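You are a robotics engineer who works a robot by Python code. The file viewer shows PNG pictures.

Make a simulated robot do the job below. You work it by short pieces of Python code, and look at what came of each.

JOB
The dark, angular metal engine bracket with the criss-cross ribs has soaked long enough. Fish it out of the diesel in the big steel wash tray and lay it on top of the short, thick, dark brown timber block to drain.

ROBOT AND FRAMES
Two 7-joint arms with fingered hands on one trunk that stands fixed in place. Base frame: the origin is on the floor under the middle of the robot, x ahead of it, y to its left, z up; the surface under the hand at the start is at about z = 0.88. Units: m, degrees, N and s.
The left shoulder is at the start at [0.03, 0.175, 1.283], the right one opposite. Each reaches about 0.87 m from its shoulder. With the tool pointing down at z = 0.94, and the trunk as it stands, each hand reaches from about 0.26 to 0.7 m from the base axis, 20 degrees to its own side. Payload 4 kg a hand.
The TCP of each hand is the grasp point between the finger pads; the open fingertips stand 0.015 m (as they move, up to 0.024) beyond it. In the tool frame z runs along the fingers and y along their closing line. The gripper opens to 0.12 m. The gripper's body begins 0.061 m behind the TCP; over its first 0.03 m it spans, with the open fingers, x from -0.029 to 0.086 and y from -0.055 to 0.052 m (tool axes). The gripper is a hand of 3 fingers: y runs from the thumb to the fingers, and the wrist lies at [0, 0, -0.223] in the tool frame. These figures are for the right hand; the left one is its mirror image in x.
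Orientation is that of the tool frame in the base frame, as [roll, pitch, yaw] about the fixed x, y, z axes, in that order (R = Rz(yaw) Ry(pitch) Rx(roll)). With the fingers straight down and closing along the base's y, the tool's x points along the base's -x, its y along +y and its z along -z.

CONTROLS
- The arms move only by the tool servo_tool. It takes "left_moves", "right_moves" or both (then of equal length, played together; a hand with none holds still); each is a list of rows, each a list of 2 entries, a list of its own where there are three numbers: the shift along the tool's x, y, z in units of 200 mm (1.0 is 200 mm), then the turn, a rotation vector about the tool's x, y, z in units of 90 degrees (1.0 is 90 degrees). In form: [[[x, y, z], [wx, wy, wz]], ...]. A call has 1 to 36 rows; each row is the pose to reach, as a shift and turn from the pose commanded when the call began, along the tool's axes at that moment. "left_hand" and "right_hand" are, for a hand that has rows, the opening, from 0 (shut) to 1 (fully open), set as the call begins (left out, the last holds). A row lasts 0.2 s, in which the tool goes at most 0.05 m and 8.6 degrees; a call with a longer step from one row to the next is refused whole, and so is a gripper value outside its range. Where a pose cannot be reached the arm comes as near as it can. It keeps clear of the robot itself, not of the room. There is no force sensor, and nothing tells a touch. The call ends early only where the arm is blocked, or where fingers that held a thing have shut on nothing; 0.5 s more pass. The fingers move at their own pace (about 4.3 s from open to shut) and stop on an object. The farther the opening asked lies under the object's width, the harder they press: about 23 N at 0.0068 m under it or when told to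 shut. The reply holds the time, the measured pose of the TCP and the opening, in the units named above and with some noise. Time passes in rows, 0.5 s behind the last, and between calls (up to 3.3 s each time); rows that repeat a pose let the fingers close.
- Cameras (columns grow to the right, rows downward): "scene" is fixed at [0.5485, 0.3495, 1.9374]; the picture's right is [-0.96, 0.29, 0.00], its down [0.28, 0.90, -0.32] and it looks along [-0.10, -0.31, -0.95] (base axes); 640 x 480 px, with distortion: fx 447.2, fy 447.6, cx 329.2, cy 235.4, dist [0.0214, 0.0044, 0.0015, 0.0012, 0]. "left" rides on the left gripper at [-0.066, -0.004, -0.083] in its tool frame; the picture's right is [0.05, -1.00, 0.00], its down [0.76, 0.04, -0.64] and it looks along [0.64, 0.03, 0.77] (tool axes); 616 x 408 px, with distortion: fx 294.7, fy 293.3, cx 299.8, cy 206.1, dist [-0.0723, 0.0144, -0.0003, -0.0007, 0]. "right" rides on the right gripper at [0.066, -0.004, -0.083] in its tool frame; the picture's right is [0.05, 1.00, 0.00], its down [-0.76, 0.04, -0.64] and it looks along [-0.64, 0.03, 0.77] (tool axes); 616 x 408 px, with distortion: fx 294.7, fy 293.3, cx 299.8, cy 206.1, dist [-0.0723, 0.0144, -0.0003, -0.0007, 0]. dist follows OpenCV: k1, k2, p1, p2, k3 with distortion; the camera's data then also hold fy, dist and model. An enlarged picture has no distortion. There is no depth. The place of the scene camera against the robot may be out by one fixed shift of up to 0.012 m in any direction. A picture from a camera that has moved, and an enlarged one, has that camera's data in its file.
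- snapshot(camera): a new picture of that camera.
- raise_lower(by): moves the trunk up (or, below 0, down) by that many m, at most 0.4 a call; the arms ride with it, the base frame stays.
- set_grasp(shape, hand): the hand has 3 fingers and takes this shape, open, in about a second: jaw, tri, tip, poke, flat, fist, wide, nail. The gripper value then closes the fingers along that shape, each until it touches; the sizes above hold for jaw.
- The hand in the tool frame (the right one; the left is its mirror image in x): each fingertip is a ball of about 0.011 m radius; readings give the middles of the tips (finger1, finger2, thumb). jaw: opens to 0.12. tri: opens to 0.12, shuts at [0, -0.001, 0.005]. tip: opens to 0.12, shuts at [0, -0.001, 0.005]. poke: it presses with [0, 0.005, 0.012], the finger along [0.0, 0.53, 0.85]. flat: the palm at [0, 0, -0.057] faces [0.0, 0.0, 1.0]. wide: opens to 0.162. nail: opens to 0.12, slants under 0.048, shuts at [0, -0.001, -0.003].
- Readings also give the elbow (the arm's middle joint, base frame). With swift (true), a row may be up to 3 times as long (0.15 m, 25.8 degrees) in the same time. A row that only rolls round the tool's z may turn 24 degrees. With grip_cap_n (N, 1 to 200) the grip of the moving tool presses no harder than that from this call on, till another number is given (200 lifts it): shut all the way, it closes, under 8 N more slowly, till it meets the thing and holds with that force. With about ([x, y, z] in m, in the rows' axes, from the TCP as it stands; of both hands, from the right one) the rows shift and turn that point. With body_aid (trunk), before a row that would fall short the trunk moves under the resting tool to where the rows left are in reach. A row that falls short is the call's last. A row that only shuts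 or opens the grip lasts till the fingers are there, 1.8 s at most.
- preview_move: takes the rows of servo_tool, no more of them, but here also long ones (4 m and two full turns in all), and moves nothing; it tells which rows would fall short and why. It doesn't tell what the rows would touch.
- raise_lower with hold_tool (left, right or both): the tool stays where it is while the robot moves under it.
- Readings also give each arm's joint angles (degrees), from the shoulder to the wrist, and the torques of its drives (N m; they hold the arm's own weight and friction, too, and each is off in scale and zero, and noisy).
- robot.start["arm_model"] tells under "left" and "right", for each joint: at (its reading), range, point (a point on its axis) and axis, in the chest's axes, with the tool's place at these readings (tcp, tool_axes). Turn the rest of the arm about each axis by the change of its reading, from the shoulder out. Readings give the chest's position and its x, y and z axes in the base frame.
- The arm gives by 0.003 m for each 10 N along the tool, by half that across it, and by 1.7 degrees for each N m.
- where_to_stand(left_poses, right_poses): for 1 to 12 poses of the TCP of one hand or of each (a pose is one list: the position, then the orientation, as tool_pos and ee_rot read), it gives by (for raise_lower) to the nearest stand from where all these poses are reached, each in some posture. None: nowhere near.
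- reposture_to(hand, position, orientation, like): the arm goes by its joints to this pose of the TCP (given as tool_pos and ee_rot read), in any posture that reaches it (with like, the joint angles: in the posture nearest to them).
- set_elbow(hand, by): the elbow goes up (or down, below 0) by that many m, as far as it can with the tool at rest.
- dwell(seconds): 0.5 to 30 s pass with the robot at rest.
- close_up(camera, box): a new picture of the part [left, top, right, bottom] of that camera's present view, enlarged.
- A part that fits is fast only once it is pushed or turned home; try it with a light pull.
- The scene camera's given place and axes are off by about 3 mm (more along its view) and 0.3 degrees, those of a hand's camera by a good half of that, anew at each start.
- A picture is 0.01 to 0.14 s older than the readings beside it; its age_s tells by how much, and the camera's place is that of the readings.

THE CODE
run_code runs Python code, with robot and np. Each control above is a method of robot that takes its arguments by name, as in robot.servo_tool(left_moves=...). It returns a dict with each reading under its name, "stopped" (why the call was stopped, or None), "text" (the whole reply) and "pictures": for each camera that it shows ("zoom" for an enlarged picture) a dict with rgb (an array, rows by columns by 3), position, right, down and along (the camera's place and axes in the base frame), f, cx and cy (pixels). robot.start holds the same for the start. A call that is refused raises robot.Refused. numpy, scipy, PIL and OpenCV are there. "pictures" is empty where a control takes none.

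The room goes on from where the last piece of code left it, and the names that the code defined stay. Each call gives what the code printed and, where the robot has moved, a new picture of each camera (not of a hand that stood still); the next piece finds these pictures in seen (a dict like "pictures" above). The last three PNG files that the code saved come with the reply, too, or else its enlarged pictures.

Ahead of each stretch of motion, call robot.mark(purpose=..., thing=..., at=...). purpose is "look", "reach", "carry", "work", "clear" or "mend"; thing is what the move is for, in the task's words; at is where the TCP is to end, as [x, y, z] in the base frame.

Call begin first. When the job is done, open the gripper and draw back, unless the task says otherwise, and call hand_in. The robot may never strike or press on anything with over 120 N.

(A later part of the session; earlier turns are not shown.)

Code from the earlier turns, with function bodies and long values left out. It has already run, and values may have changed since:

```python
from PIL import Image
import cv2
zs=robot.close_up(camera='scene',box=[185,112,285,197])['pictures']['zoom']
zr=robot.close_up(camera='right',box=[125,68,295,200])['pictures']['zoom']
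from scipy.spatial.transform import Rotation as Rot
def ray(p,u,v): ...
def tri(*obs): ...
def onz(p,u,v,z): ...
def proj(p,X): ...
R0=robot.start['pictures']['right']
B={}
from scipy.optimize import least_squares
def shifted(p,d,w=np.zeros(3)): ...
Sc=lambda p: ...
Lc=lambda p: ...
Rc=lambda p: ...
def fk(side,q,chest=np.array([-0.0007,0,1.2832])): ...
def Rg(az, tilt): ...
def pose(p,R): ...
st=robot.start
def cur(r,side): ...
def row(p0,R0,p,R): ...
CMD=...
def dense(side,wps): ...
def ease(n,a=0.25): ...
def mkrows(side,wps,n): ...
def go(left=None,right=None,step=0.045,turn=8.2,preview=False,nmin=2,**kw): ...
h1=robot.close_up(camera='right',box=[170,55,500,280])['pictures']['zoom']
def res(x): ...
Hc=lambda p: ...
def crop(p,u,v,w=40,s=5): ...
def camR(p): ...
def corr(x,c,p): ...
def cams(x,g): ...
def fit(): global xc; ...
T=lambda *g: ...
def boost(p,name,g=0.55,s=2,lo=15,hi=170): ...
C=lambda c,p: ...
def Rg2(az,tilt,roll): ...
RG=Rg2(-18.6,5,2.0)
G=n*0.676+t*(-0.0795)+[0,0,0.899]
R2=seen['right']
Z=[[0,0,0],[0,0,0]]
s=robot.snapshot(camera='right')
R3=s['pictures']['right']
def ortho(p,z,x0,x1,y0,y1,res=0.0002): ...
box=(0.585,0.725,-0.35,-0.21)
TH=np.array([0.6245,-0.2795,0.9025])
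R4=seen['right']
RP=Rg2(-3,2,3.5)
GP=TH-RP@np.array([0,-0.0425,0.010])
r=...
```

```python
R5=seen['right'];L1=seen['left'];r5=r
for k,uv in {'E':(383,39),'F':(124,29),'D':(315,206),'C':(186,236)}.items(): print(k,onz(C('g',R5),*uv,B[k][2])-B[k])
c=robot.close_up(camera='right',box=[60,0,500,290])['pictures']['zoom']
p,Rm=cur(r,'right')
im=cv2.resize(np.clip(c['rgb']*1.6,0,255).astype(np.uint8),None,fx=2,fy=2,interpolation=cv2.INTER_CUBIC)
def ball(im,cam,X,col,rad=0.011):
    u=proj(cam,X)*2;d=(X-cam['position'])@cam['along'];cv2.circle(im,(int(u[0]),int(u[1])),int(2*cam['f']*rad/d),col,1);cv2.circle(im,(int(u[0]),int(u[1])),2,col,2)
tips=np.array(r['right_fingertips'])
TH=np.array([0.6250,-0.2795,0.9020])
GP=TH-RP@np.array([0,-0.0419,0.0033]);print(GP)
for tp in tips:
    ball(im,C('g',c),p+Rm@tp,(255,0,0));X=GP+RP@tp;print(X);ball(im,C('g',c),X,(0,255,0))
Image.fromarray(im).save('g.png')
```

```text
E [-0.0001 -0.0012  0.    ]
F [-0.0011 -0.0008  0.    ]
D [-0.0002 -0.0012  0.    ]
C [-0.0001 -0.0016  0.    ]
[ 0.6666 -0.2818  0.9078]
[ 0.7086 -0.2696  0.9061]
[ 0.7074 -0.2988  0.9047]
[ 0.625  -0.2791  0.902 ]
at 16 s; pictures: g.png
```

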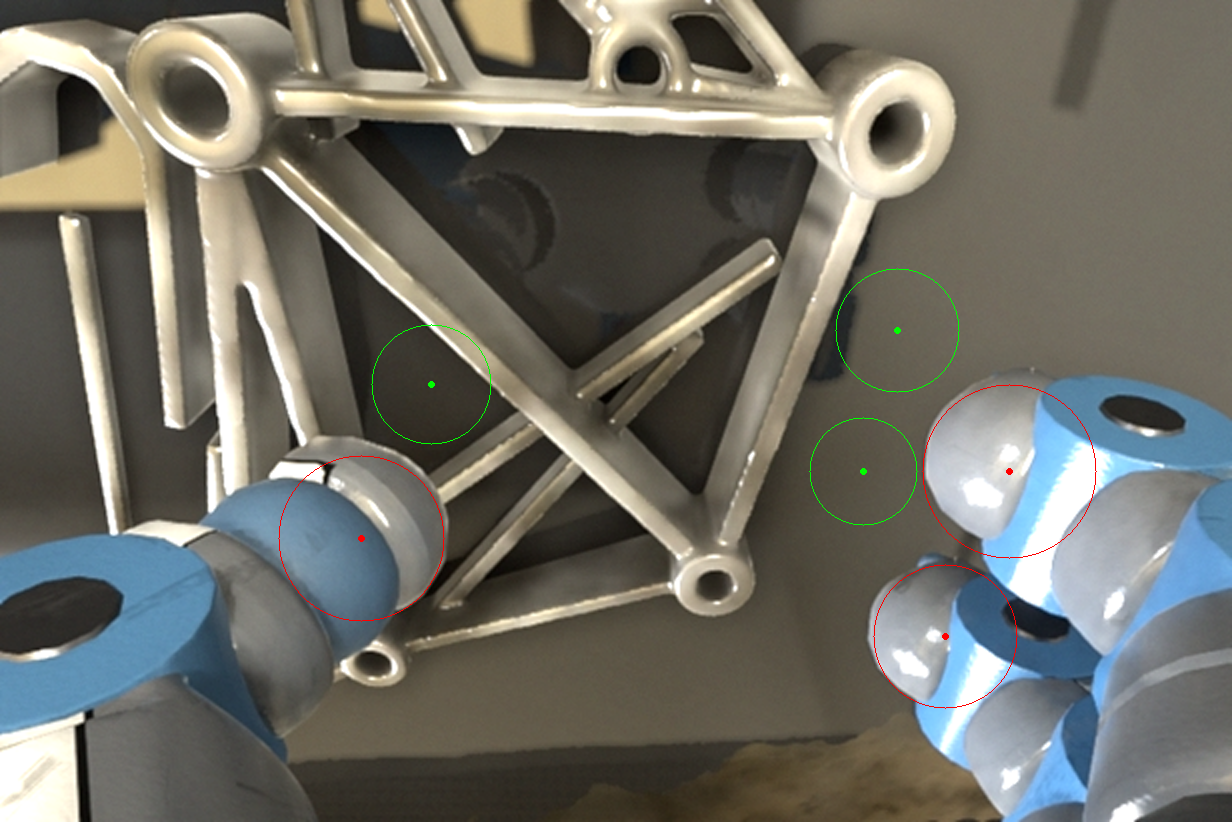

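```python
GP=GP+[-0.0003,-0.0012,-0.001]
robot.mark(purpose='reach',thing='engine bracket',at=[float(v) for v in GP])
def brief(r,side):
    print({k:v for k,v in r.items() if k.startswith(side) or k in('stopped','time_s')})
import io,contextlib
def gq(side,**kw):
    f=io.StringIO()
    with contextlib.redirect_stdout(f): r=go(**kw)
    if 'PREVIEW' in f.getvalue(): print(f.getvalue())
    else:
        print(f.getvalue().split('\n')[0])
        for s_ in side.split(): brief(r,s_)
    return r
r=gq('right',right=[(GP,RP)],step=0.011)
```

```text
6 rows None
{'stopped': None, 'time_s': 17.6, 'right_tool_pos': [0.6656, -0.2818, 0.9107], 'right_ee_rot': [176.7, -2.2, 86.9], 'right_finger_gap': 0.0618, 'right_shape': 'wide', 'right_fingertips': [[0.0142, 0.0412, 0.0048], [-0.015, 0.0414, 0.0052], [-0.0002, -0.0421, 0.0025]], 'right_joint angles': [4.1, 74.4, -25.1, 33.4, 7.6, 67.0, -9.8], 'right_joint torques': [-6.09, -17.24, -0.56, -3.67, 0.12, 0.29, -0.06], 'right_elbow': [0.3567, -0.2287, 1.2001], "right joints allow a turn about the tool's z of": [190.0, -170.0]}
at 18 s; pictures: scene, right
```

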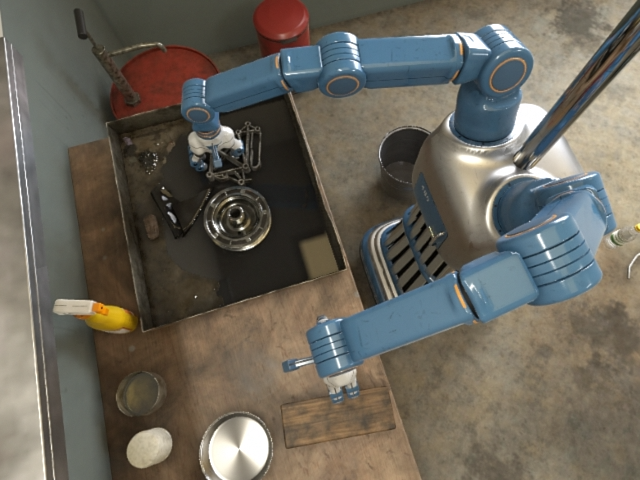

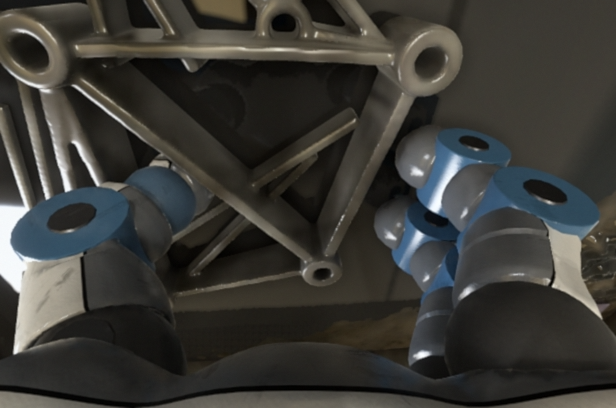

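```python
R6=seen['right'];r6=r
RP2=Rg2(-3,1.5,2.0)
thw=GP+RP@np.array([0,-0.0419,0.0033])+[0,0,0.001]
GP2=thw-RP2@np.array([0,-0.0419,0.0033]);print(GP2)
robot.mark(purpose='reach',thing='engine bracket',at=[float(v) for v in GP2])
r=gq('right',right=[(GP2,RP2)],nmin=5,right_hand=0)
```

```text
[ 0.6664 -0.283   0.9068]
5 rows None
{'stopped': None, 'time_s': 19.1, 'right_tool_pos': [0.6667, -0.2832, 0.9073], 'right_ee_rot': [178.0, -1.2, 86.9], 'right_finger_gap': 0.0485, 'right_shape': 'wide', 'right_fingertips': [[0.015, 0.0349, 0.0057], [-0.015, 0.027, 0.0051], [0.0002, -0.0414, 0.0033]], 'right_joint angles': [4.6, 76.7, -25.7, 28.7, 7.1, 70.5, -9.0], 'right_joint torques': [-6.91, -18.62, -0.36, -3.99, 0.23, 0.07, -0.09], 'right_elbow': [0.3587, -0.2299, 1.1887], "right joints allow a turn about the tool's z of": [190.0, -170.0]}
at 19 s; pictures: scene, right
```

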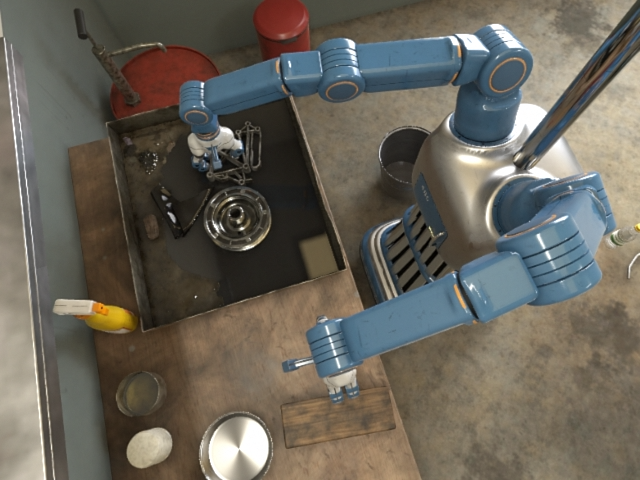

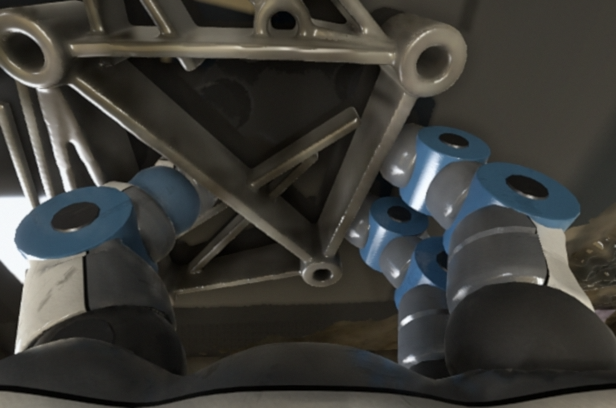

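```python
R7=seen['right'];r7=r
for k,uv in {'E':(432,63),'F':(23,52),'D':(322,274)}.items(): print(k,onz(C('g',R7),*uv,B[k][2])-B[k])
UP=GP2+[-0.025,-0.004,0.085]
robot.mark(purpose='carry',thing='engine bracket',at=[float(v) for v in UP])
r=gq('right',right=[(GP2+[-0.005,-0.004,0.03],RP2),(UP,RP2)],step=0.016)
```

```text
E [-0.0015  0.0007  0.    ]
F [-0.0013  0.0003  0.    ]
D [-0.0004  0.0012  0.    ]
8 rows stopped in row 5 (right hand): the held thing left the tool; the commanded pose is now the measured one
{'stopped': 'stopped in row 5 (right hand): the held thing left the tool; the commanded pose is now the measured one', 'time_s': 20.4, 'right_tool_pos': [0.6549, -0.2859, 0.9558], 'right_ee_rot': [177.9, -1.3, 87.0], 'right_finger_gap': 0.025, 'right_shape': 'wide', 'right_fingertips': [[0.0158, 0.0219, 0.0054], [-0.0152, 0.0163, 0.0047], [-0.0002, -0.0251, 0.0024]], 'right_joint angles': [1.3, 67.8, -26.0, 39.2, 6.2, 69.4, -9.7], 'right_joint torques': [-7.01, -18.85, -0.89, -4.35, 0.0, 0.03, 0.0], 'right_elbow': [0.35, -0.2294, 1.2454], "right joints allow a turn about the tool's z of": [190.0, -170.0]}
at 20 s; pictures: scene, right
```

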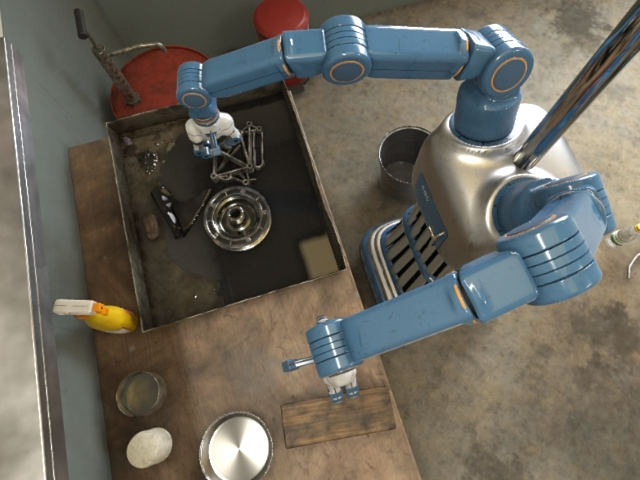

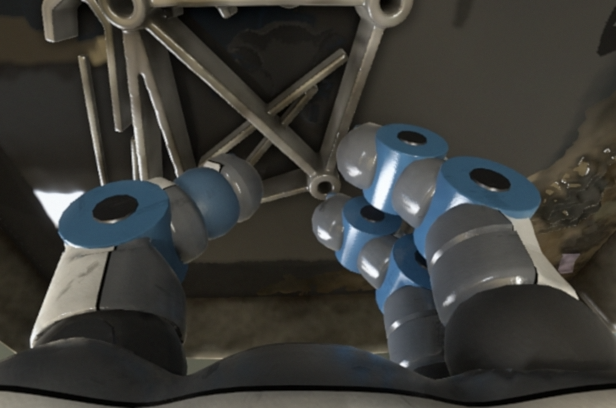

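```python
r8=r;CMD['right']=cur(r,'right')
R8=seen['right']
zs8=robot.close_up(camera='scene',box=[185,112,285,197])['pictures']['zoom']
for k,uv in {'E':(391,4),'F':(122,6),'D':(324,187)}.items(): print(k,onz(C('g',R8),*uv,B[k][2])-B[k])
ims=[]
for Rr,rr in((R6,r6),(R7,r7)):
    p,Rm=cur(rr,'right');im=cv2.resize(np.clip(Rr['rgb']*1.9,0,255).astype(np.uint8),None,fx=2,fy=2,interpolation=cv2.INTER_CUBIC)
    for tp in rr['right_fingertips']: ball(im,C('g',Rr),p+Rm@tp,(255,0,0));print(p+Rm@tp)
    ims.append(im[100:650,150:1050])
Image.fromarray(np.vstack(ims)).save('g.png');boost(zs8,'b3.png',s=1.5,hi=255,g=.7);boost(R8,'b1.png',lo=5)
```

```text
E [-0.0109  0.0088  0.    ]
F [-0.0117  0.0048  0.    ]
D [-0.0077  0.0092  0.    ]
[ 0.7077 -0.2698  0.9088]
[ 0.7064 -0.2989  0.9073]
[ 0.6238 -0.2795  0.9058]
[ 0.7025 -0.27    0.9031]
[ 0.693  -0.2996  0.9028]
[ 0.6255 -0.2807  0.9026]
at 21 s; pictures: g.png, b3.png, b1.png
```

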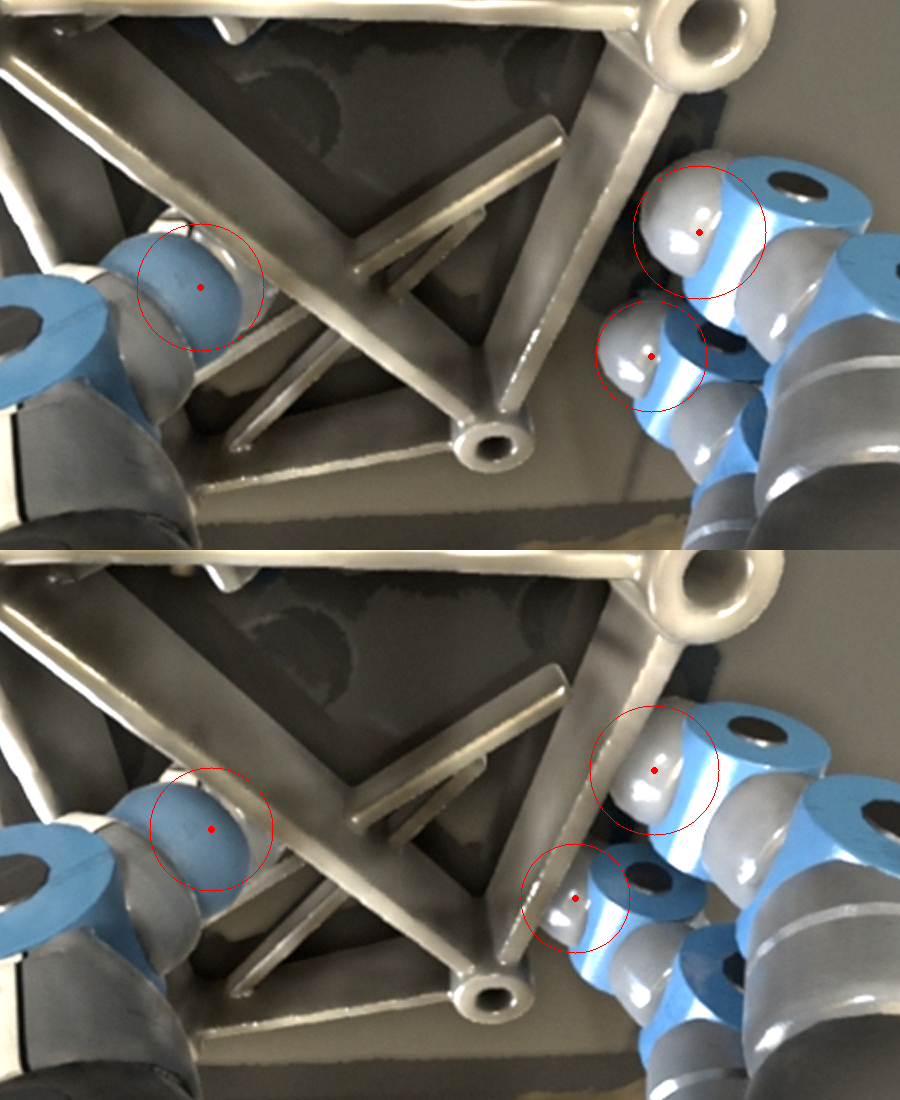

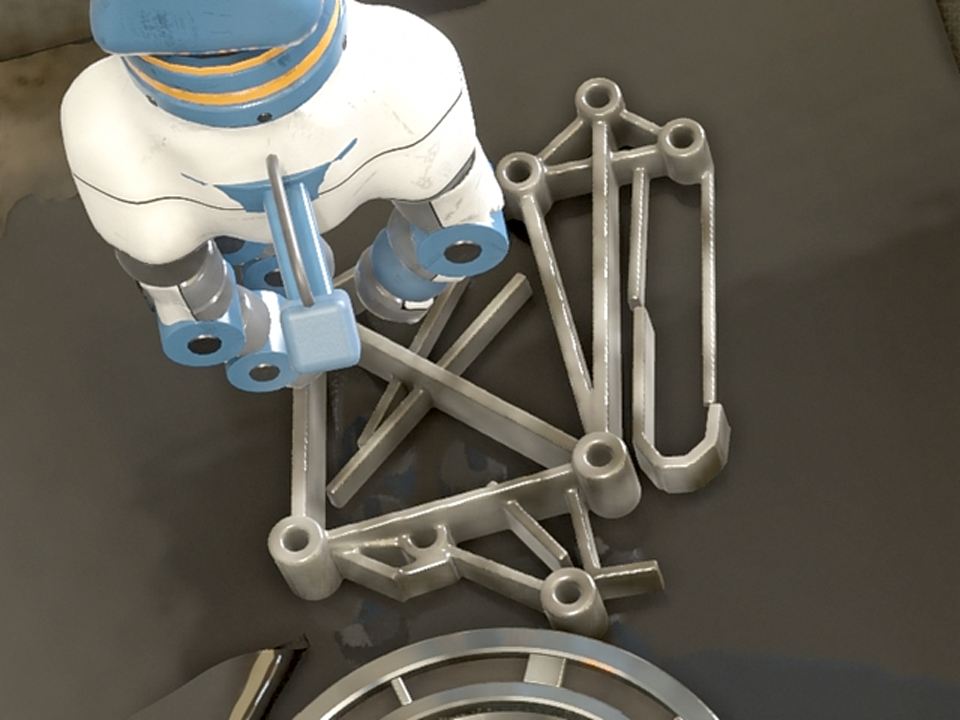

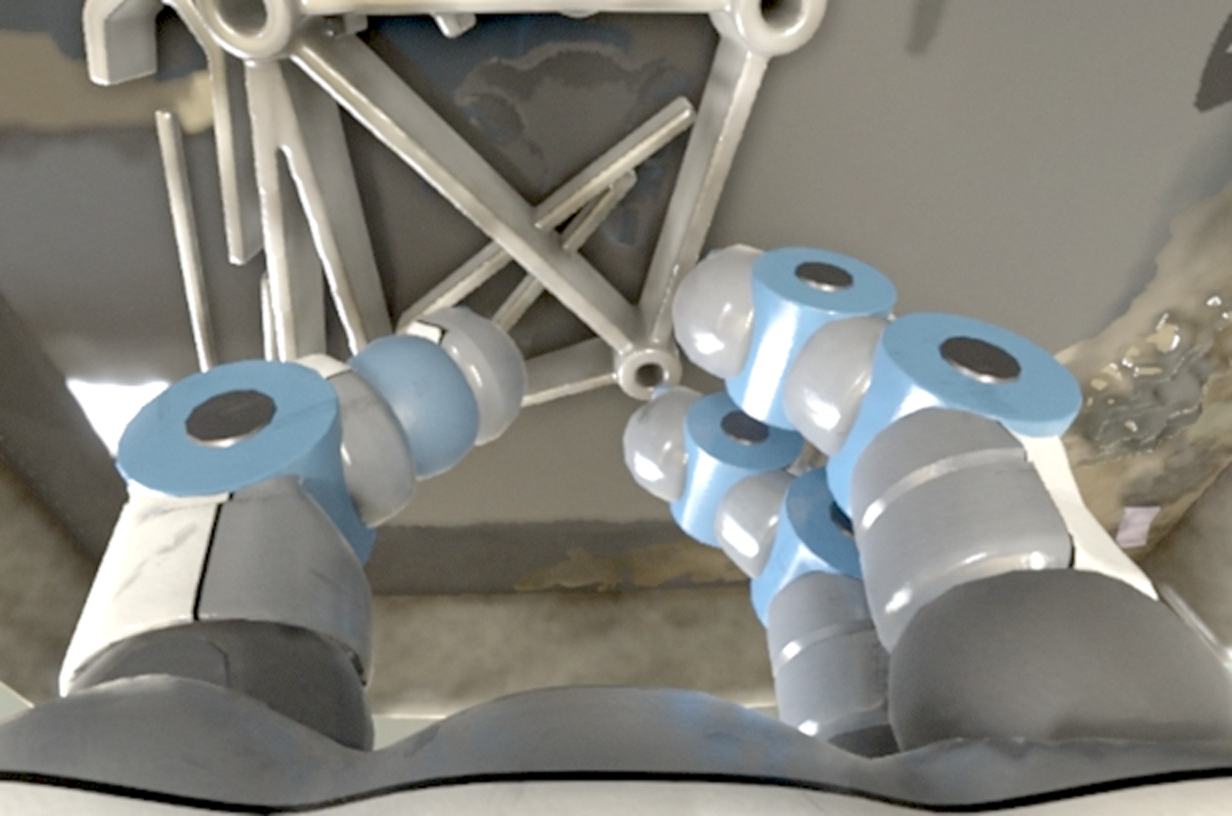

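```python
B0={k:B[k].copy() for k in 'ABCDEFG'}
cen=np.array([0.622,-0.275,0.9])
def fitpose(obs,full=False,x0=None):
    def TT(x):
        R=Rot.from_rotvec(x[3:6] if full else [0,0,x[5]]).as_matrix();d=x[:3]*([1,1,1] if full else np.array([1,1,0]))
        return R,cen+d-R@cen
    def res(x):
        R,d=TT(x);return np.concatenate([(proj(p,R@B0[k]+d)-uv)/max(1,p['f']/1500) for p,k,uv in obs])
    so=least_squares(res,np.zeros(6) if x0 is None else x0);print('shift',so.x[:3],'rot',np.degrees(so.x[3:]),'rms',np.sqrt(np.mean(so.fun**2)));return TT(so.x)
obs=[(C('g',R8),k,uv) for k,uv in {'E':(389,2),'F':(121,5),'D':(324,187)}.items()]
obs+=[(C('s',zs8),k,np.array(uv)/1.5) for k,uv in {'A':(598,97),'B':(681,137),'C':(519,172),'E':(296,540),'F':(599,455),'G':(567,592)}.items()]
Rb,db=fitpose(obs);fitpose(obs,True)
W=lambda x,y,z=0.902:Rb@np.array([x,y,z])+db
print({k:W(*v) for k,v in B0.items()})
print('sheet tip',T(('s',zs,201,413),('r',zr,451,346),('h',h1,417,60)))
box=(0.50,0.78,-0.40,-0.12)
Image.fromarray(ortho(C('s',robot.close_up(camera='scene',box=[170,105,300,215])['pictures']['zoom']),0.905,*box,res=0.0003)).save('o1.png')
# finger joints in the tool frame, from the hand picture
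def tooln(Rr,rr,u,v,x):
    p,Rm=cur(rr,'right');o,d=ray(C('g',Rr),u,v);o=Rm.T@(o-p);d=Rm.T@d;return o+d*(x-o[0])/d[0]
for nm,Rr,rr,a in(('.12',R0,st,[(79,215),(556,195),(532,151)]),('.062',R5,r5,[(71,217),(543,191),(474,143)]),('.025',R8,r8,[(115,208),(488,179),(412,138)])):
    print(nm,tooln(Rr,rr,*a[0],0.015),tooln(Rr,rr,*a[1],0.029),tooln(Rr,rr,*a[2],0.028))
```

```text
shift [-0.0096  0.0053 -0.0156] rot [0.     0.     3.0778] rms 1.1790478806798834
shift [-0.0099  0.0057  0.0016] rot [0.2951 1.9576 2.7314] rms 0.740546693425924
{'A': array([ 0.5656, -0.353 ,  0.9101]), 'B': array([ 0.5446, -0.334 ,  0.9063]), 'C': array([ 0.5957, -0.3346,  0.91  ]), 'D': array([ 0.6695, -0.3098,  0.9133]), 'E': array([ 0.6879, -0.2273,  0.9167]), 'F': array([ 0.5951, -0.2277,  0.9169]), 'G': array([ 0.6148, -0.1882,  0.9126])}
sheet tip (array([ 0.6961, -0.2162,  0.8922]), [0.0007, 0.0002, 0.0007])
.12 [ 0.015  -0.0531 -0.0294] [ 0.029   0.0543 -0.0322] [ 0.028   0.0638 -0.0101]
.062 [ 0.015  -0.0563 -0.0286] [ 0.029   0.0517 -0.0292] [ 0.028   0.0469 -0.0059]
.025 [ 0.015  -0.0494 -0.0229] [ 0.029   0.045  -0.0225] [ 0.028   0.0325 -0.0006]
at 21 s; pictures: o1.png
```

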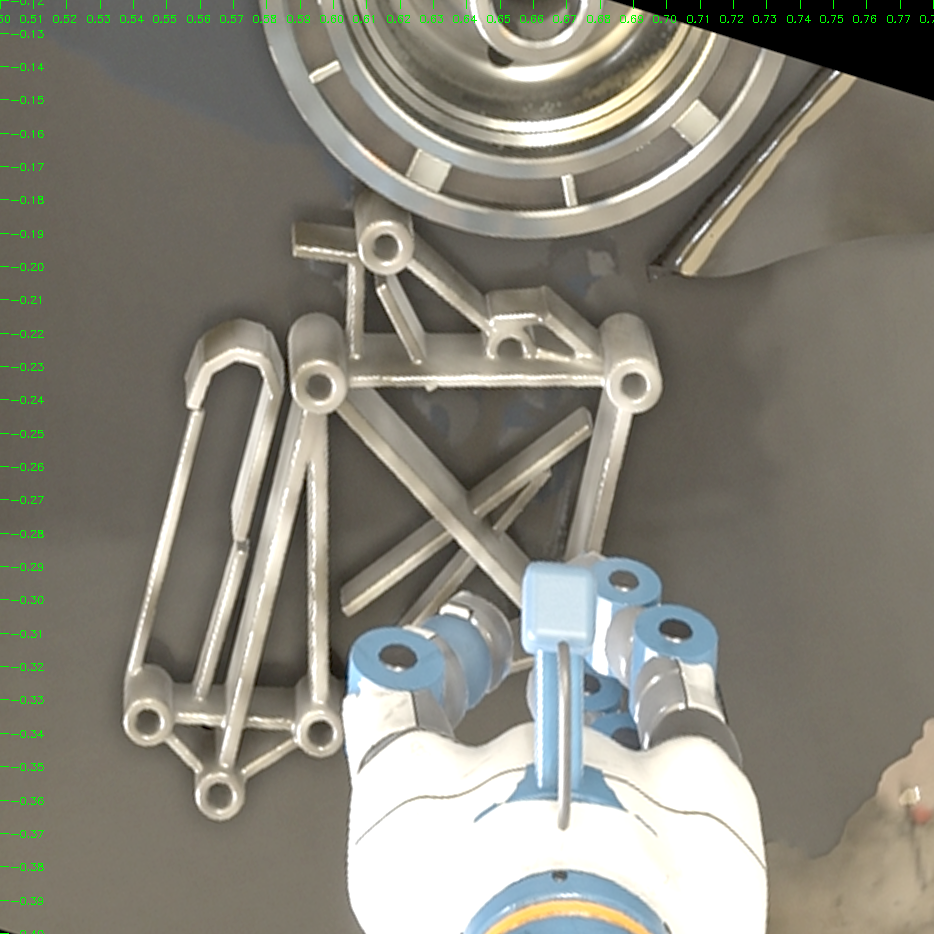

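```python
th=W(0.6228,-0.2795,0.902);Ew=W(*B0['E']);az=np.degrees(np.arctan2(*(Ew-th)[[1,0]]));print(th,az)
RH=Rg2(az,0,3.5);GH=th-RH@np.array([0,-0.0535,0.0033]);print(GH)
robot.mark(purpose='mend',thing='engine bracket',at=[float(v) for v in GH])
r=gq('right',right=[(GH+[0,0,0.04],RH)],nmin=12,right_hand=0.525)
```

```text
[ 0.6134 -0.2742  0.902 ] 32.2168680632138
[ 0.6584 -0.2458  0.9086]
12 rows None
{'stopped': None, 'time_s': 23.7, 'right_tool_pos': [0.6583, -0.2467, 0.9502], 'right_ee_rot': [176.5, -0.2, 121.9], 'right_finger_gap': 0.0836, 'right_shape': 'wide', 'right_fingertips': [[0.0147, 0.0534, 0.0055], [-0.0154, 0.0533, 0.0047], [-0.0007, -0.0549, 0.0023]], 'right_joint angles': [-0.2, 67.1, -19.5, 43.0, 0.4, 66.0, -39.5], 'right_joint torques': [-6.2, -18.36, 0.45, -4.56, 0.0, 0.05, -0.03], 'right_elbow': [0.3506, -0.2193, 1.2511], "right joints allow a turn about the tool's z of": [230.0, -140.0]}
at 24 s; pictures: scene, right
```

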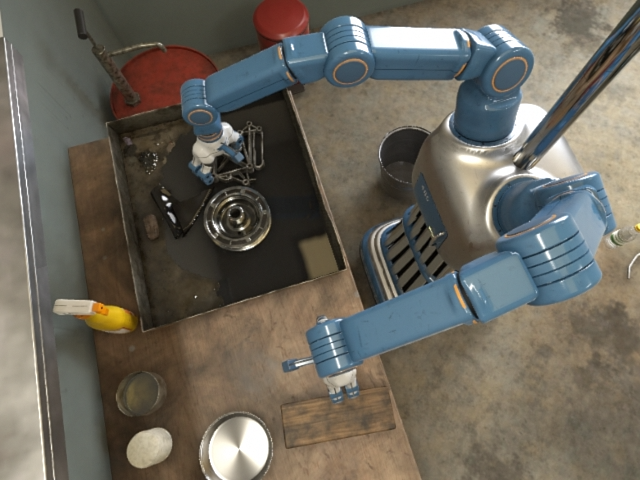

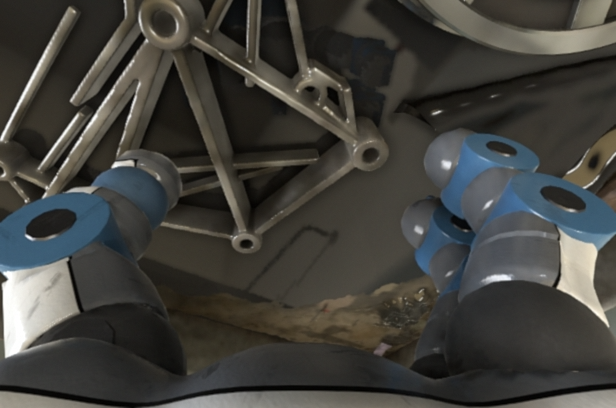

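```python
R9=seen['right'];r9=r
obs9=[(C('g',R9),k,uv) for k,uv in {'E':(370,156),'F':(163.5,24),'D':(246,244)}.items()]
fitpose(obs9);Rb,db=fitpose(obs+obs9,True)
print({k:W(*v) for k,v in B0.items()})
th=W(0.6228,-0.2795,0.906);th[2]=0.902;print(th)
tips=np.array(r['right_fingertips'])
GH=th-RH@tips[2];print(GH)
im=cv2.resize(np.clip(R9['rgb']*1.8,0,255).astype(np.uint8),None,fx=2,fy=2,interpolation=cv2.INTER_CUBIC)
for tp in tips:
    X=GH+RH@tp;print(X,Rb.T@(X-db))
    for z,col in((X[2],(0,255,0)),(0.914,(255,255,0))):
        pp=np.array([proj(C('g',R9),[X[0]+.011*np.cos(a),X[1]+.011*np.sin(a),z])*2 for a in np.linspace(0,6.28,40)]).astype(np.int32)
        cv2.polylines(im,[pp],True,col,1)
for k,v in B0.items():
    u=proj(C('g',R9),W(*v))*2;cv2.circle(im,(int(u[0]),int(u[1])),2,(255,0,0),2)
Image.fromarray(im).save('g.png')
```

```text
shift [-0.0082  0.0024 -0.4969] rot [0.     0.     3.2063] rms 0.4006983892598413
shift [-0.0093  0.005   0.002 ] rot [0.6763 1.8212 2.6805] rms 2.1838510273961718
{'A': array([ 0.5657, -0.3531,  0.9128]), 'B': array([ 0.5447, -0.3339,  0.9098]), 'C': array([ 0.5958, -0.3349,  0.9119]), 'D': array([ 0.6699, -0.3106,  0.913 ]), 'E': array([ 0.689 , -0.2282,  0.9168]), 'F': array([ 0.5963, -0.228 ,  0.92  ]), 'G': array([ 0.6161, -0.1887,  0.9155])}
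[ 0.6139 -0.2745  0.902 ]
[ 0.6597 -0.2448  0.9076]
[ 0.6973 -0.2038  0.9054] [ 0.7095 -0.2127  0.9054]
[ 0.7132 -0.2293  0.9062] [ 0.7241 -0.239   0.907 ]
[ 0.6139 -0.2745  0.902 ] [ 0.623  -0.2796  0.9001]
at 24 s; pictures: g.png
```

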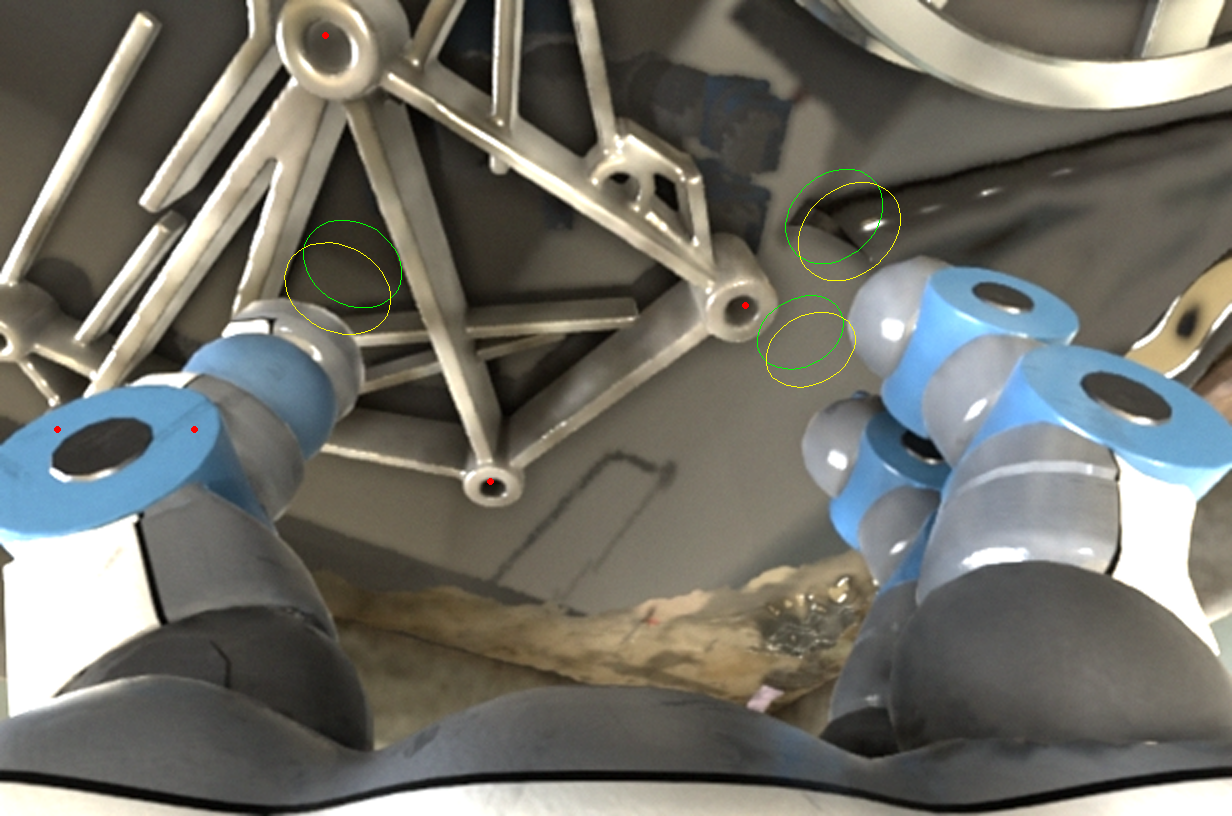

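```python
RH=Rg2(az-0.5,0,4.5);GH=np.array([0.6604,-0.2460,0.9082])
robot.mark(purpose='reach',thing='engine bracket',at=[float(v) for v in GH])
r=gq('right',right=[(GH,RH)],step=0.010)
R10=None
```

```text
6 rows None
{'stopped': None, 'time_s': 25.4, 'right_tool_pos': [0.6604, -0.2466, 0.9089], 'right_ee_rot': [175.6, 0.1, 121.4], 'right_finger_gap': 0.0836, 'right_shape': 'wide', 'right_fingertips': [[0.0147, 0.0534, 0.0055], [-0.0154, 0.0533, 0.0047], [-0.0007, -0.0549, 0.0023]], 'right_joint angles': [1.3, 70.2, -18.9, 43.7, 0.6, 61.0, -39.4], 'right_joint torques': [-6.91, -19.01, 0.13, -3.78, 0.07, -0.1, -0.07], 'right_elbow': [0.3554, -0.2213, 1.2313], "right joints allow a turn about the tool's z of": [230.0, -140.0]}
at 25 s; pictures: scene, right
```

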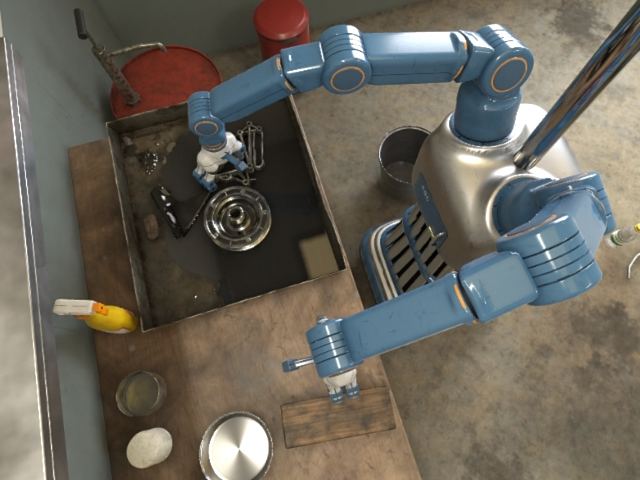

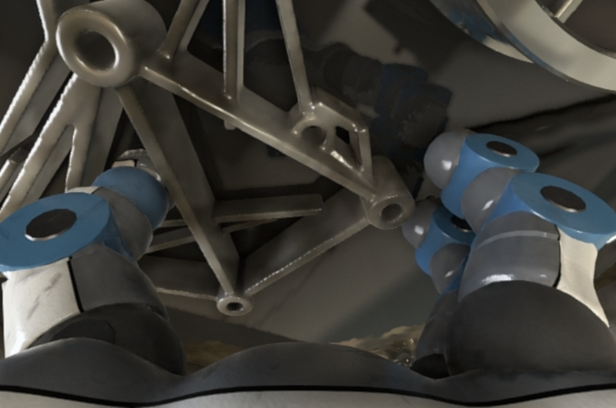

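```python
R10=seen['right'];r10=r
def pnp(Rr,uvs,cam='g'):
    return fitpose([(C(cam,Rr),k,uv) for k,uv in uvs.items()],True)
Rb,db=pnp(R10,{'E':(391,213),'F':(96,51),'D':(235,307)})
p,Rm=cur(r,'right')
eT=Rm.T@(W(*(B0['E']-[0,0,0.008]))-p);print('E in tool',eT,'thumb in bracket',Rb.T@(p+Rm@r['right_fingertips'][2]-db))
dx=float(np.clip(eT[0],-0.002,0.002))
GH2=GH+RH@np.array([dx*0.7,0,0])+[0,0,-0.001]
r=gq('right',right=[(GH2,RH)],nmin=8,right_hand=0)
```

```text
shift [-0.0082  0.0006 -0.0025] rot [-0.1714 -3.6252  4.3619] rms 2.1110016211079779e-13
E in tool [-0.0002  0.0318  0.0004] thumb in bracket [ 0.6226 -0.2763  0.9049]
8 rows None
{'stopped': None, 'time_s': 28.9, 'right_tool_pos': [0.6608, -0.2467, 0.9088], 'right_ee_rot': [175.6, 0.1, 121.4], 'right_finger_gap': 0.0563, 'right_shape': 'wide', 'right_fingertips': [[0.019, 0.0346, 0.0055], [-0.0186, 0.0304, 0.0026], [0.0001, -0.0457, 0.0031]], 'right_joint angles': [1.3, 70.4, -18.9, 43.3, 0.7, 61.1, -39.4], 'right_joint torques': [-6.0, -17.1, 0.5, -3.8, 0.27, -0.18, -0.07], 'right_elbow': [0.3552, -0.2186, 1.2292], "right joints allow a turn about the tool's z of": [230.0, -140.0]}
at 29 s; pictures: scene, right
```

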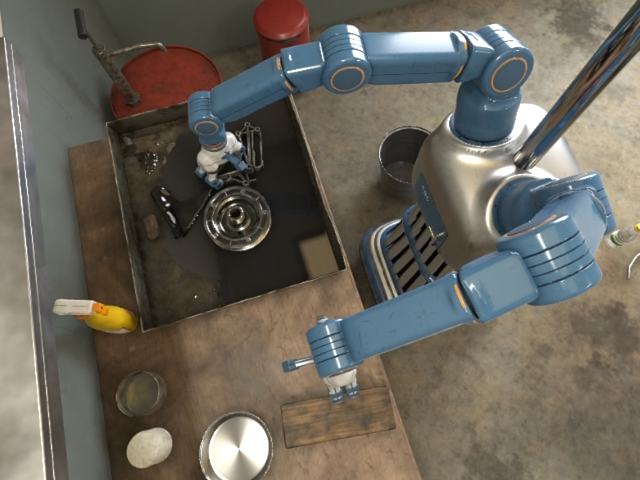

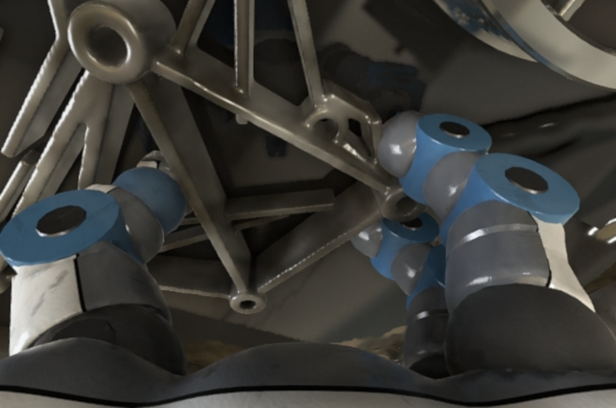

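```python
R11=seen['right'];r11=r
U1=GH2+[-0.008,-0.012,0.02]
robot.mark(purpose='carry',thing='engine bracket',at=[float(v) for v in U1])
r=gq('right',right=[(GH2+[-0.001,-0.002,0.007],RH),(U1,RH)],step=0.004)
```

```text
9 rows None
{'stopped': None, 'time_s': 30.9, 'right_tool_pos': [0.6526, -0.2582, 0.9272], 'right_ee_rot': [175.2, 0.1, 121.4], 'right_finger_gap': 0.0546, 'right_shape': 'wide', 'right_fingertips': [[0.0214, 0.0354, 0.0063], [-0.0191, 0.0302, 0.0026], [-0.0003, -0.045, 0.0025]], 'right_joint angles': [1.2, 66.1, -18.9, 48.2, 0.4, 60.1, -40.5], 'right_joint torques': [-7.8, -21.17, 0.04, -5.18, 0.01, 0.08, -0.02], 'right_elbow': [0.3499, -0.2265, 1.2531], "right joints allow a turn about the tool's z of": [230.0, -140.0]}
at 31 s; pictures: scene, right
```

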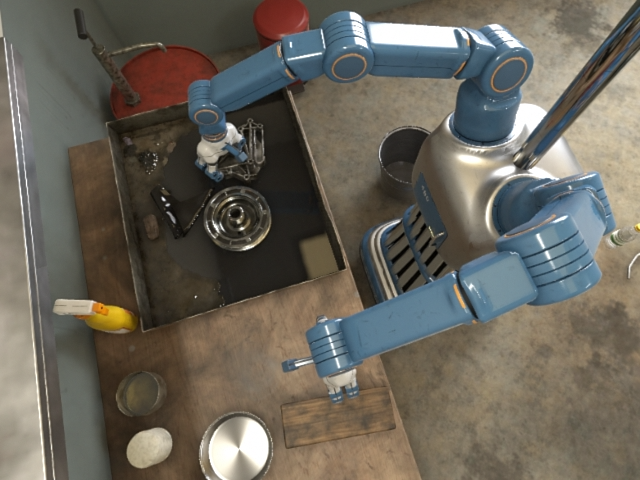

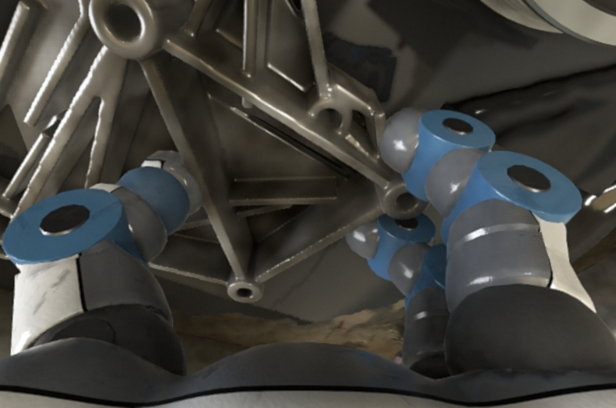

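```python
R12=seen['right'];r12=r
zs12=robot.close_up(camera='scene',box=[182,110,288,190])['pictures']['zoom']
boost(zs12,'b3.png',s=2,hi=255,g=.7);boost(R12,'b1.png',lo=5);boost(R11,'b2.png',lo=5)
```

```text
at 31 s; pictures: b3.png, b1.png, b2.png
```

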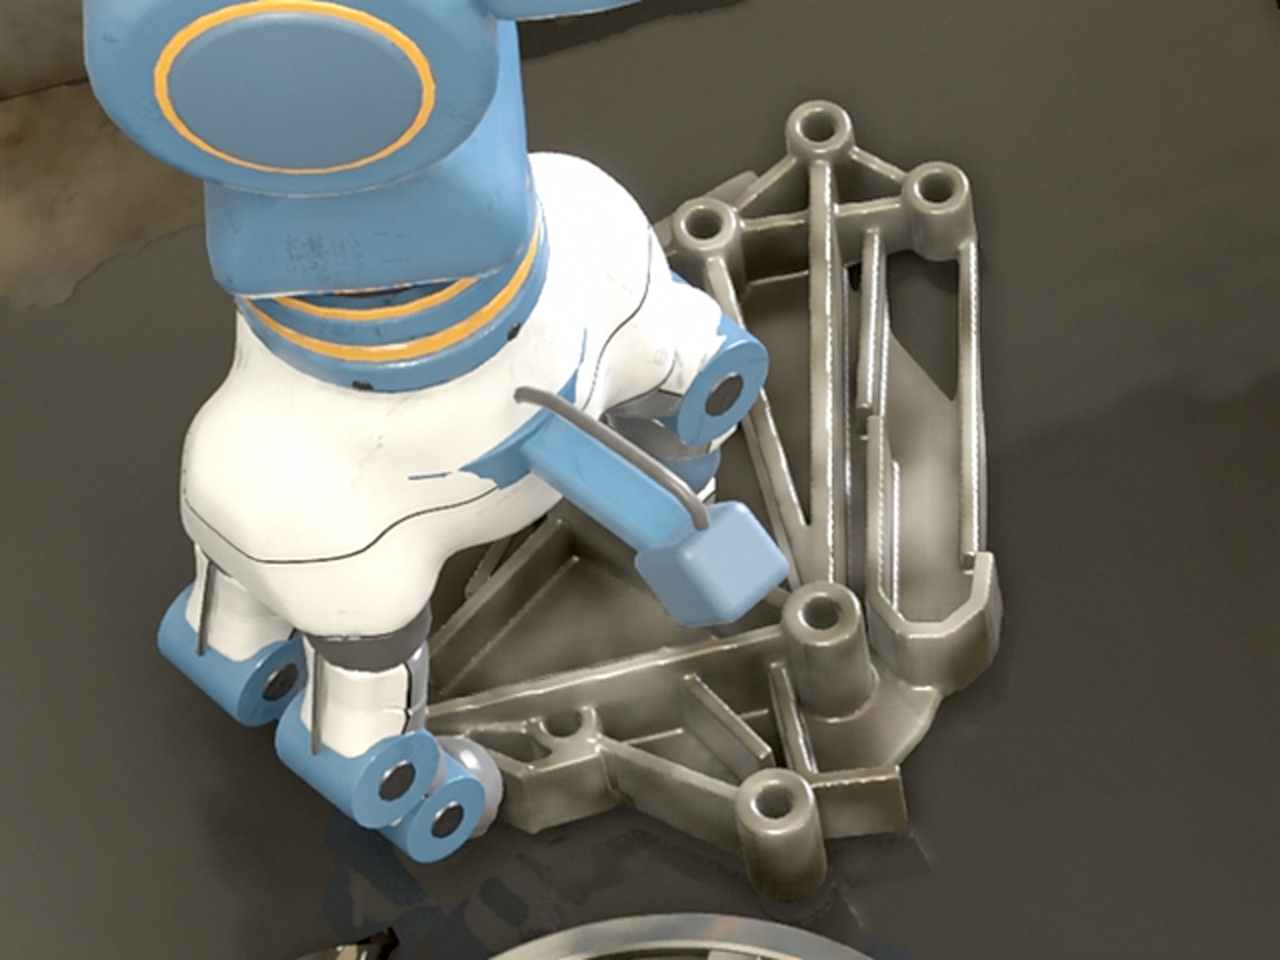

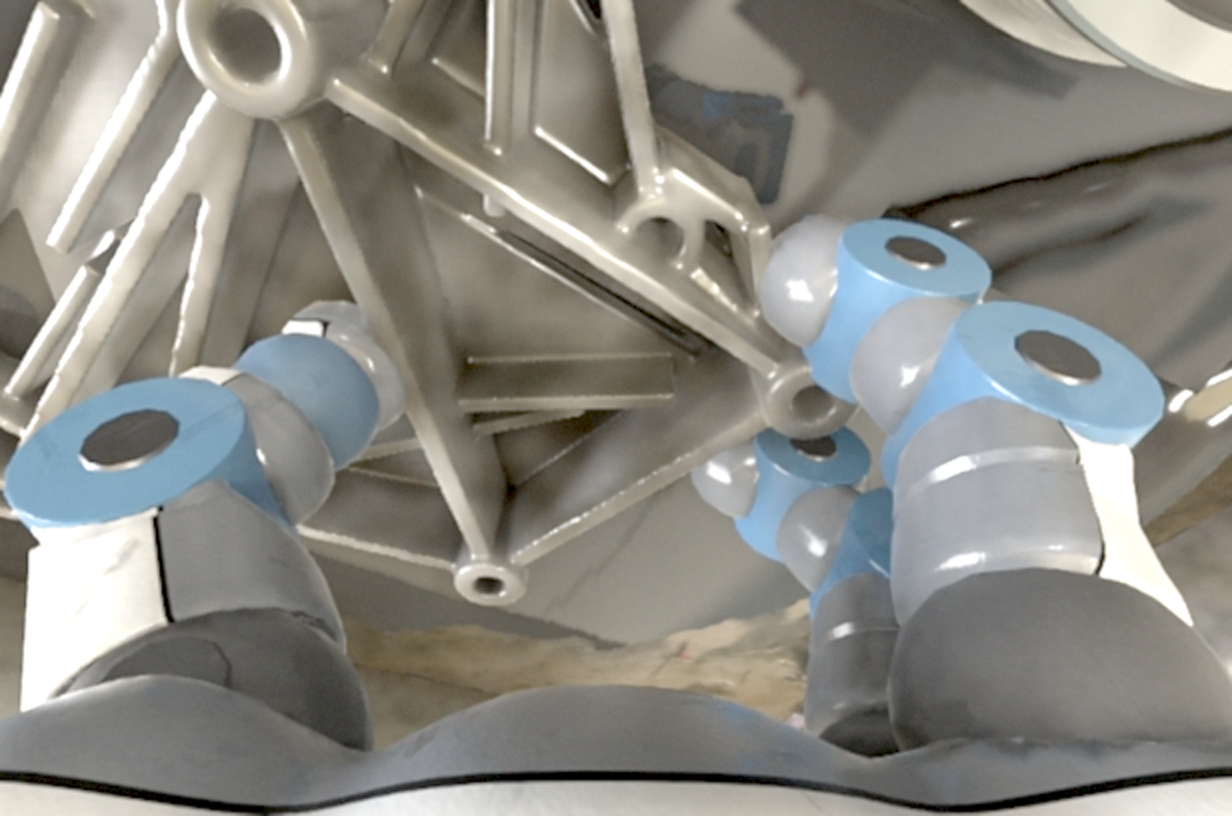

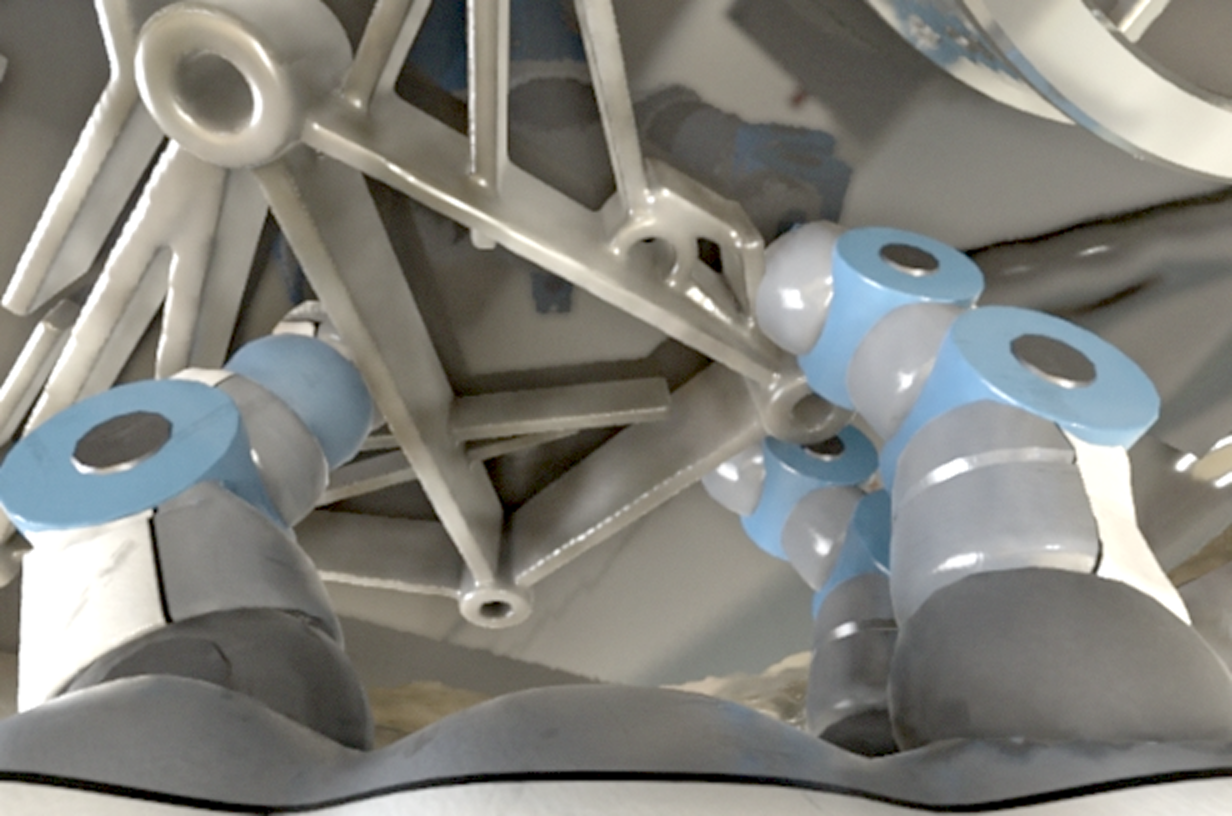

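```python
o12=[(C('g',R12),k,np.array(uv)/2) for k,uv in {'E':(810,404),'F':(247,40),'D':(489,586)}.items()]
s12=[(C('s',zs12),k,np.array(uv)/2) for k,uv in {'A':(819,127),'B':(936,188),'C':(705,224),'F':(820,613),'G':(775,800)}.items()]
Rb,db=fitpose(o12+s12,True)
print({k:W(*v)-v for k,v in B0.items()})
p,Rm=cur(r12,'right')
for tp in r12['right_fingertips']:
    q=Rb.T@(p+Rm@tp-db);print(q,'DF dist',0.3155-0.768*q[0]-0.641*q[1])
Rb12,db12=Rb,db
Rb,db=pnp(R11,{'E':(407,205),'F':(106.5,46),'D':(247.5,304.5)})
p,Rm=cur(r11,'right')
for tp in r11['right_fingertips']:
    q=Rb.T@(p+Rm@tp-db);print(q,p+Rm@tp,'DF dist',0.3155-0.768*q[0]-0.641*q[1])
def inb(p,R,d):
    q=dict(p);q['position']=R.T@(p['position']-d)
    for k in('right','down','along'):q[k]=R.T@p[k]
    return q
cs=inb(C('s',zs12),Rb12,db12)
for z in(.875,.88,.885,.89):print(z,'F foot',onz(cs,835/2,718/2,z),'G foot',onz(cs,788/2,898/2,z),'bar1 foot',onz(inb(C('g',R12),Rb12,db12),336,178,z))
```

```text
shift [-0.0136 -0.0027  0.0089] rot [ 1.485  -6.4227  3.1124] rms 0.6435352001985295
{'A': array([-0.0098, -0.0056,  0.0012]), 'B': array([-0.0104, -0.0065, -0.0005]), 'C': array([-0.011 , -0.0039,  0.0051]), 'D': array([-0.0131, -0.0001,  0.014 ]), 'E': array([-0.0182,  0.0008,  0.0184]), 'F': array([-0.0177, -0.0041,  0.0081]), 'G': array([-0.0196, -0.0029,  0.0114])}
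[ 0.6898 -0.2219  0.9062] DF dist -0.07201949509102146
[ 0.7045 -0.2601  0.9087] DF dist -0.05881434304355393
[ 0.6294 -0.2791  0.9114] DF dist 0.01104619808211943
shift [-0.005   0.0043 -0.0006] rot [-0.1512 -1.5469  5.2899] rms 1.9484942300781097e-13
[ 0.691  -0.2228  0.9049] [ 0.6807 -0.2123  0.9059] DF dist -0.07239275231424394
[ 0.7037 -0.2585  0.907 ] [ 0.6965 -0.2467  0.9086] DF dist -0.0592182042662483
[ 0.6272 -0.2751  0.9027] [ 0.6221 -0.2702  0.9022] DF dist 0.010131999230628047
0.875 F foot [ 0.607  -0.2313  0.875 ] G foot [ 0.6293 -0.1916  0.875 ] bar1 foot [ 0.693  -0.2618  0.875 ]
0.88 F foot [ 0.6075 -0.2284  0.88  ] G foot [ 0.6297 -0.1889  0.88  ] bar1 foot [ 0.6908 -0.2594  0.88  ]
0.885 F foot [ 0.6081 -0.2255  0.885 ] G foot [ 0.6302 -0.1861  0.885 ] bar1 foot [ 0.6886 -0.257   0.885 ]
0.89 F foot [ 0.6086 -0.2225  0.89  ] G foot [ 0.6306 -0.1834  0.89  ] bar1 foot [ 0.6864 -0.2546  0.89  ]
at 31 s; pictures: none, as the robot has not moved
```

```python
D1=U1+[-0.006,-0.011,-0.0185]
robot.mark(purpose='mend',thing='engine bracket',at=[float(v) for v in D1])
r=gq('right',right=[(U1+[-0.001,-0.003,-0.014],RH),(D1,RH)],step=0.006)
r=robot.servo_tool(right_moves=[Z],right_hand=0.50);brief(r,'right')
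```

```text
7 rows None
{'stopped': None, 'time_s': 32.7, 'right_tool_pos': [0.6505, -0.2658, 0.9196], 'right_ee_rot': [174.0, 0.1, 121.6], 'right_finger_gap': 0.0486, 'right_shape': 'wide', 'right_fingertips': [[0.0221, 0.0347, 0.0054], [-0.0184, 0.0291, 0.0034], [0.0009, -0.0406, 0.0031]], 'right_joint angles': [2.6, 65.4, -18.1, 50.4, 0.8, 57.3, -42.0], 'right_joint torques': [-1.32, -10.96, -2.82, -0.99, -1.41, 0.65, -0.12], 'right_elbow': [0.3441, -0.2353, 1.253], "right joints allow a turn about the tool's z of": [230.0, -140.0]}
{'stopped': None, 'time_s': 36.1, 'right_tool_pos': [0.6465, -0.2687, 0.9095], 'right_ee_rot': [175.7, 0.1, 121.5], 'right_finger_gap': 0.0847, 'right_shape': 'wide', 'right_fingertips': [[0.0144, 0.0513, 0.0055], [-0.0151, 0.051, 0.0058], [-0.0002, -0.0555, 0.0027]], 'right_joint angles': [2.6, 66.6, -18.7, 49.8, 0.2, 57.9, -41.5], 'right_joint torques': [-6.36, -18.3, 0.07, -4.12, 0.15, -0.06, -0.07], 'right_elbow': [0.3457, -0.2346, 1.2484], "right joints allow a turn about the tool's z of": [230.0, -140.0]}
at 36 s; pictures: scene, right
```

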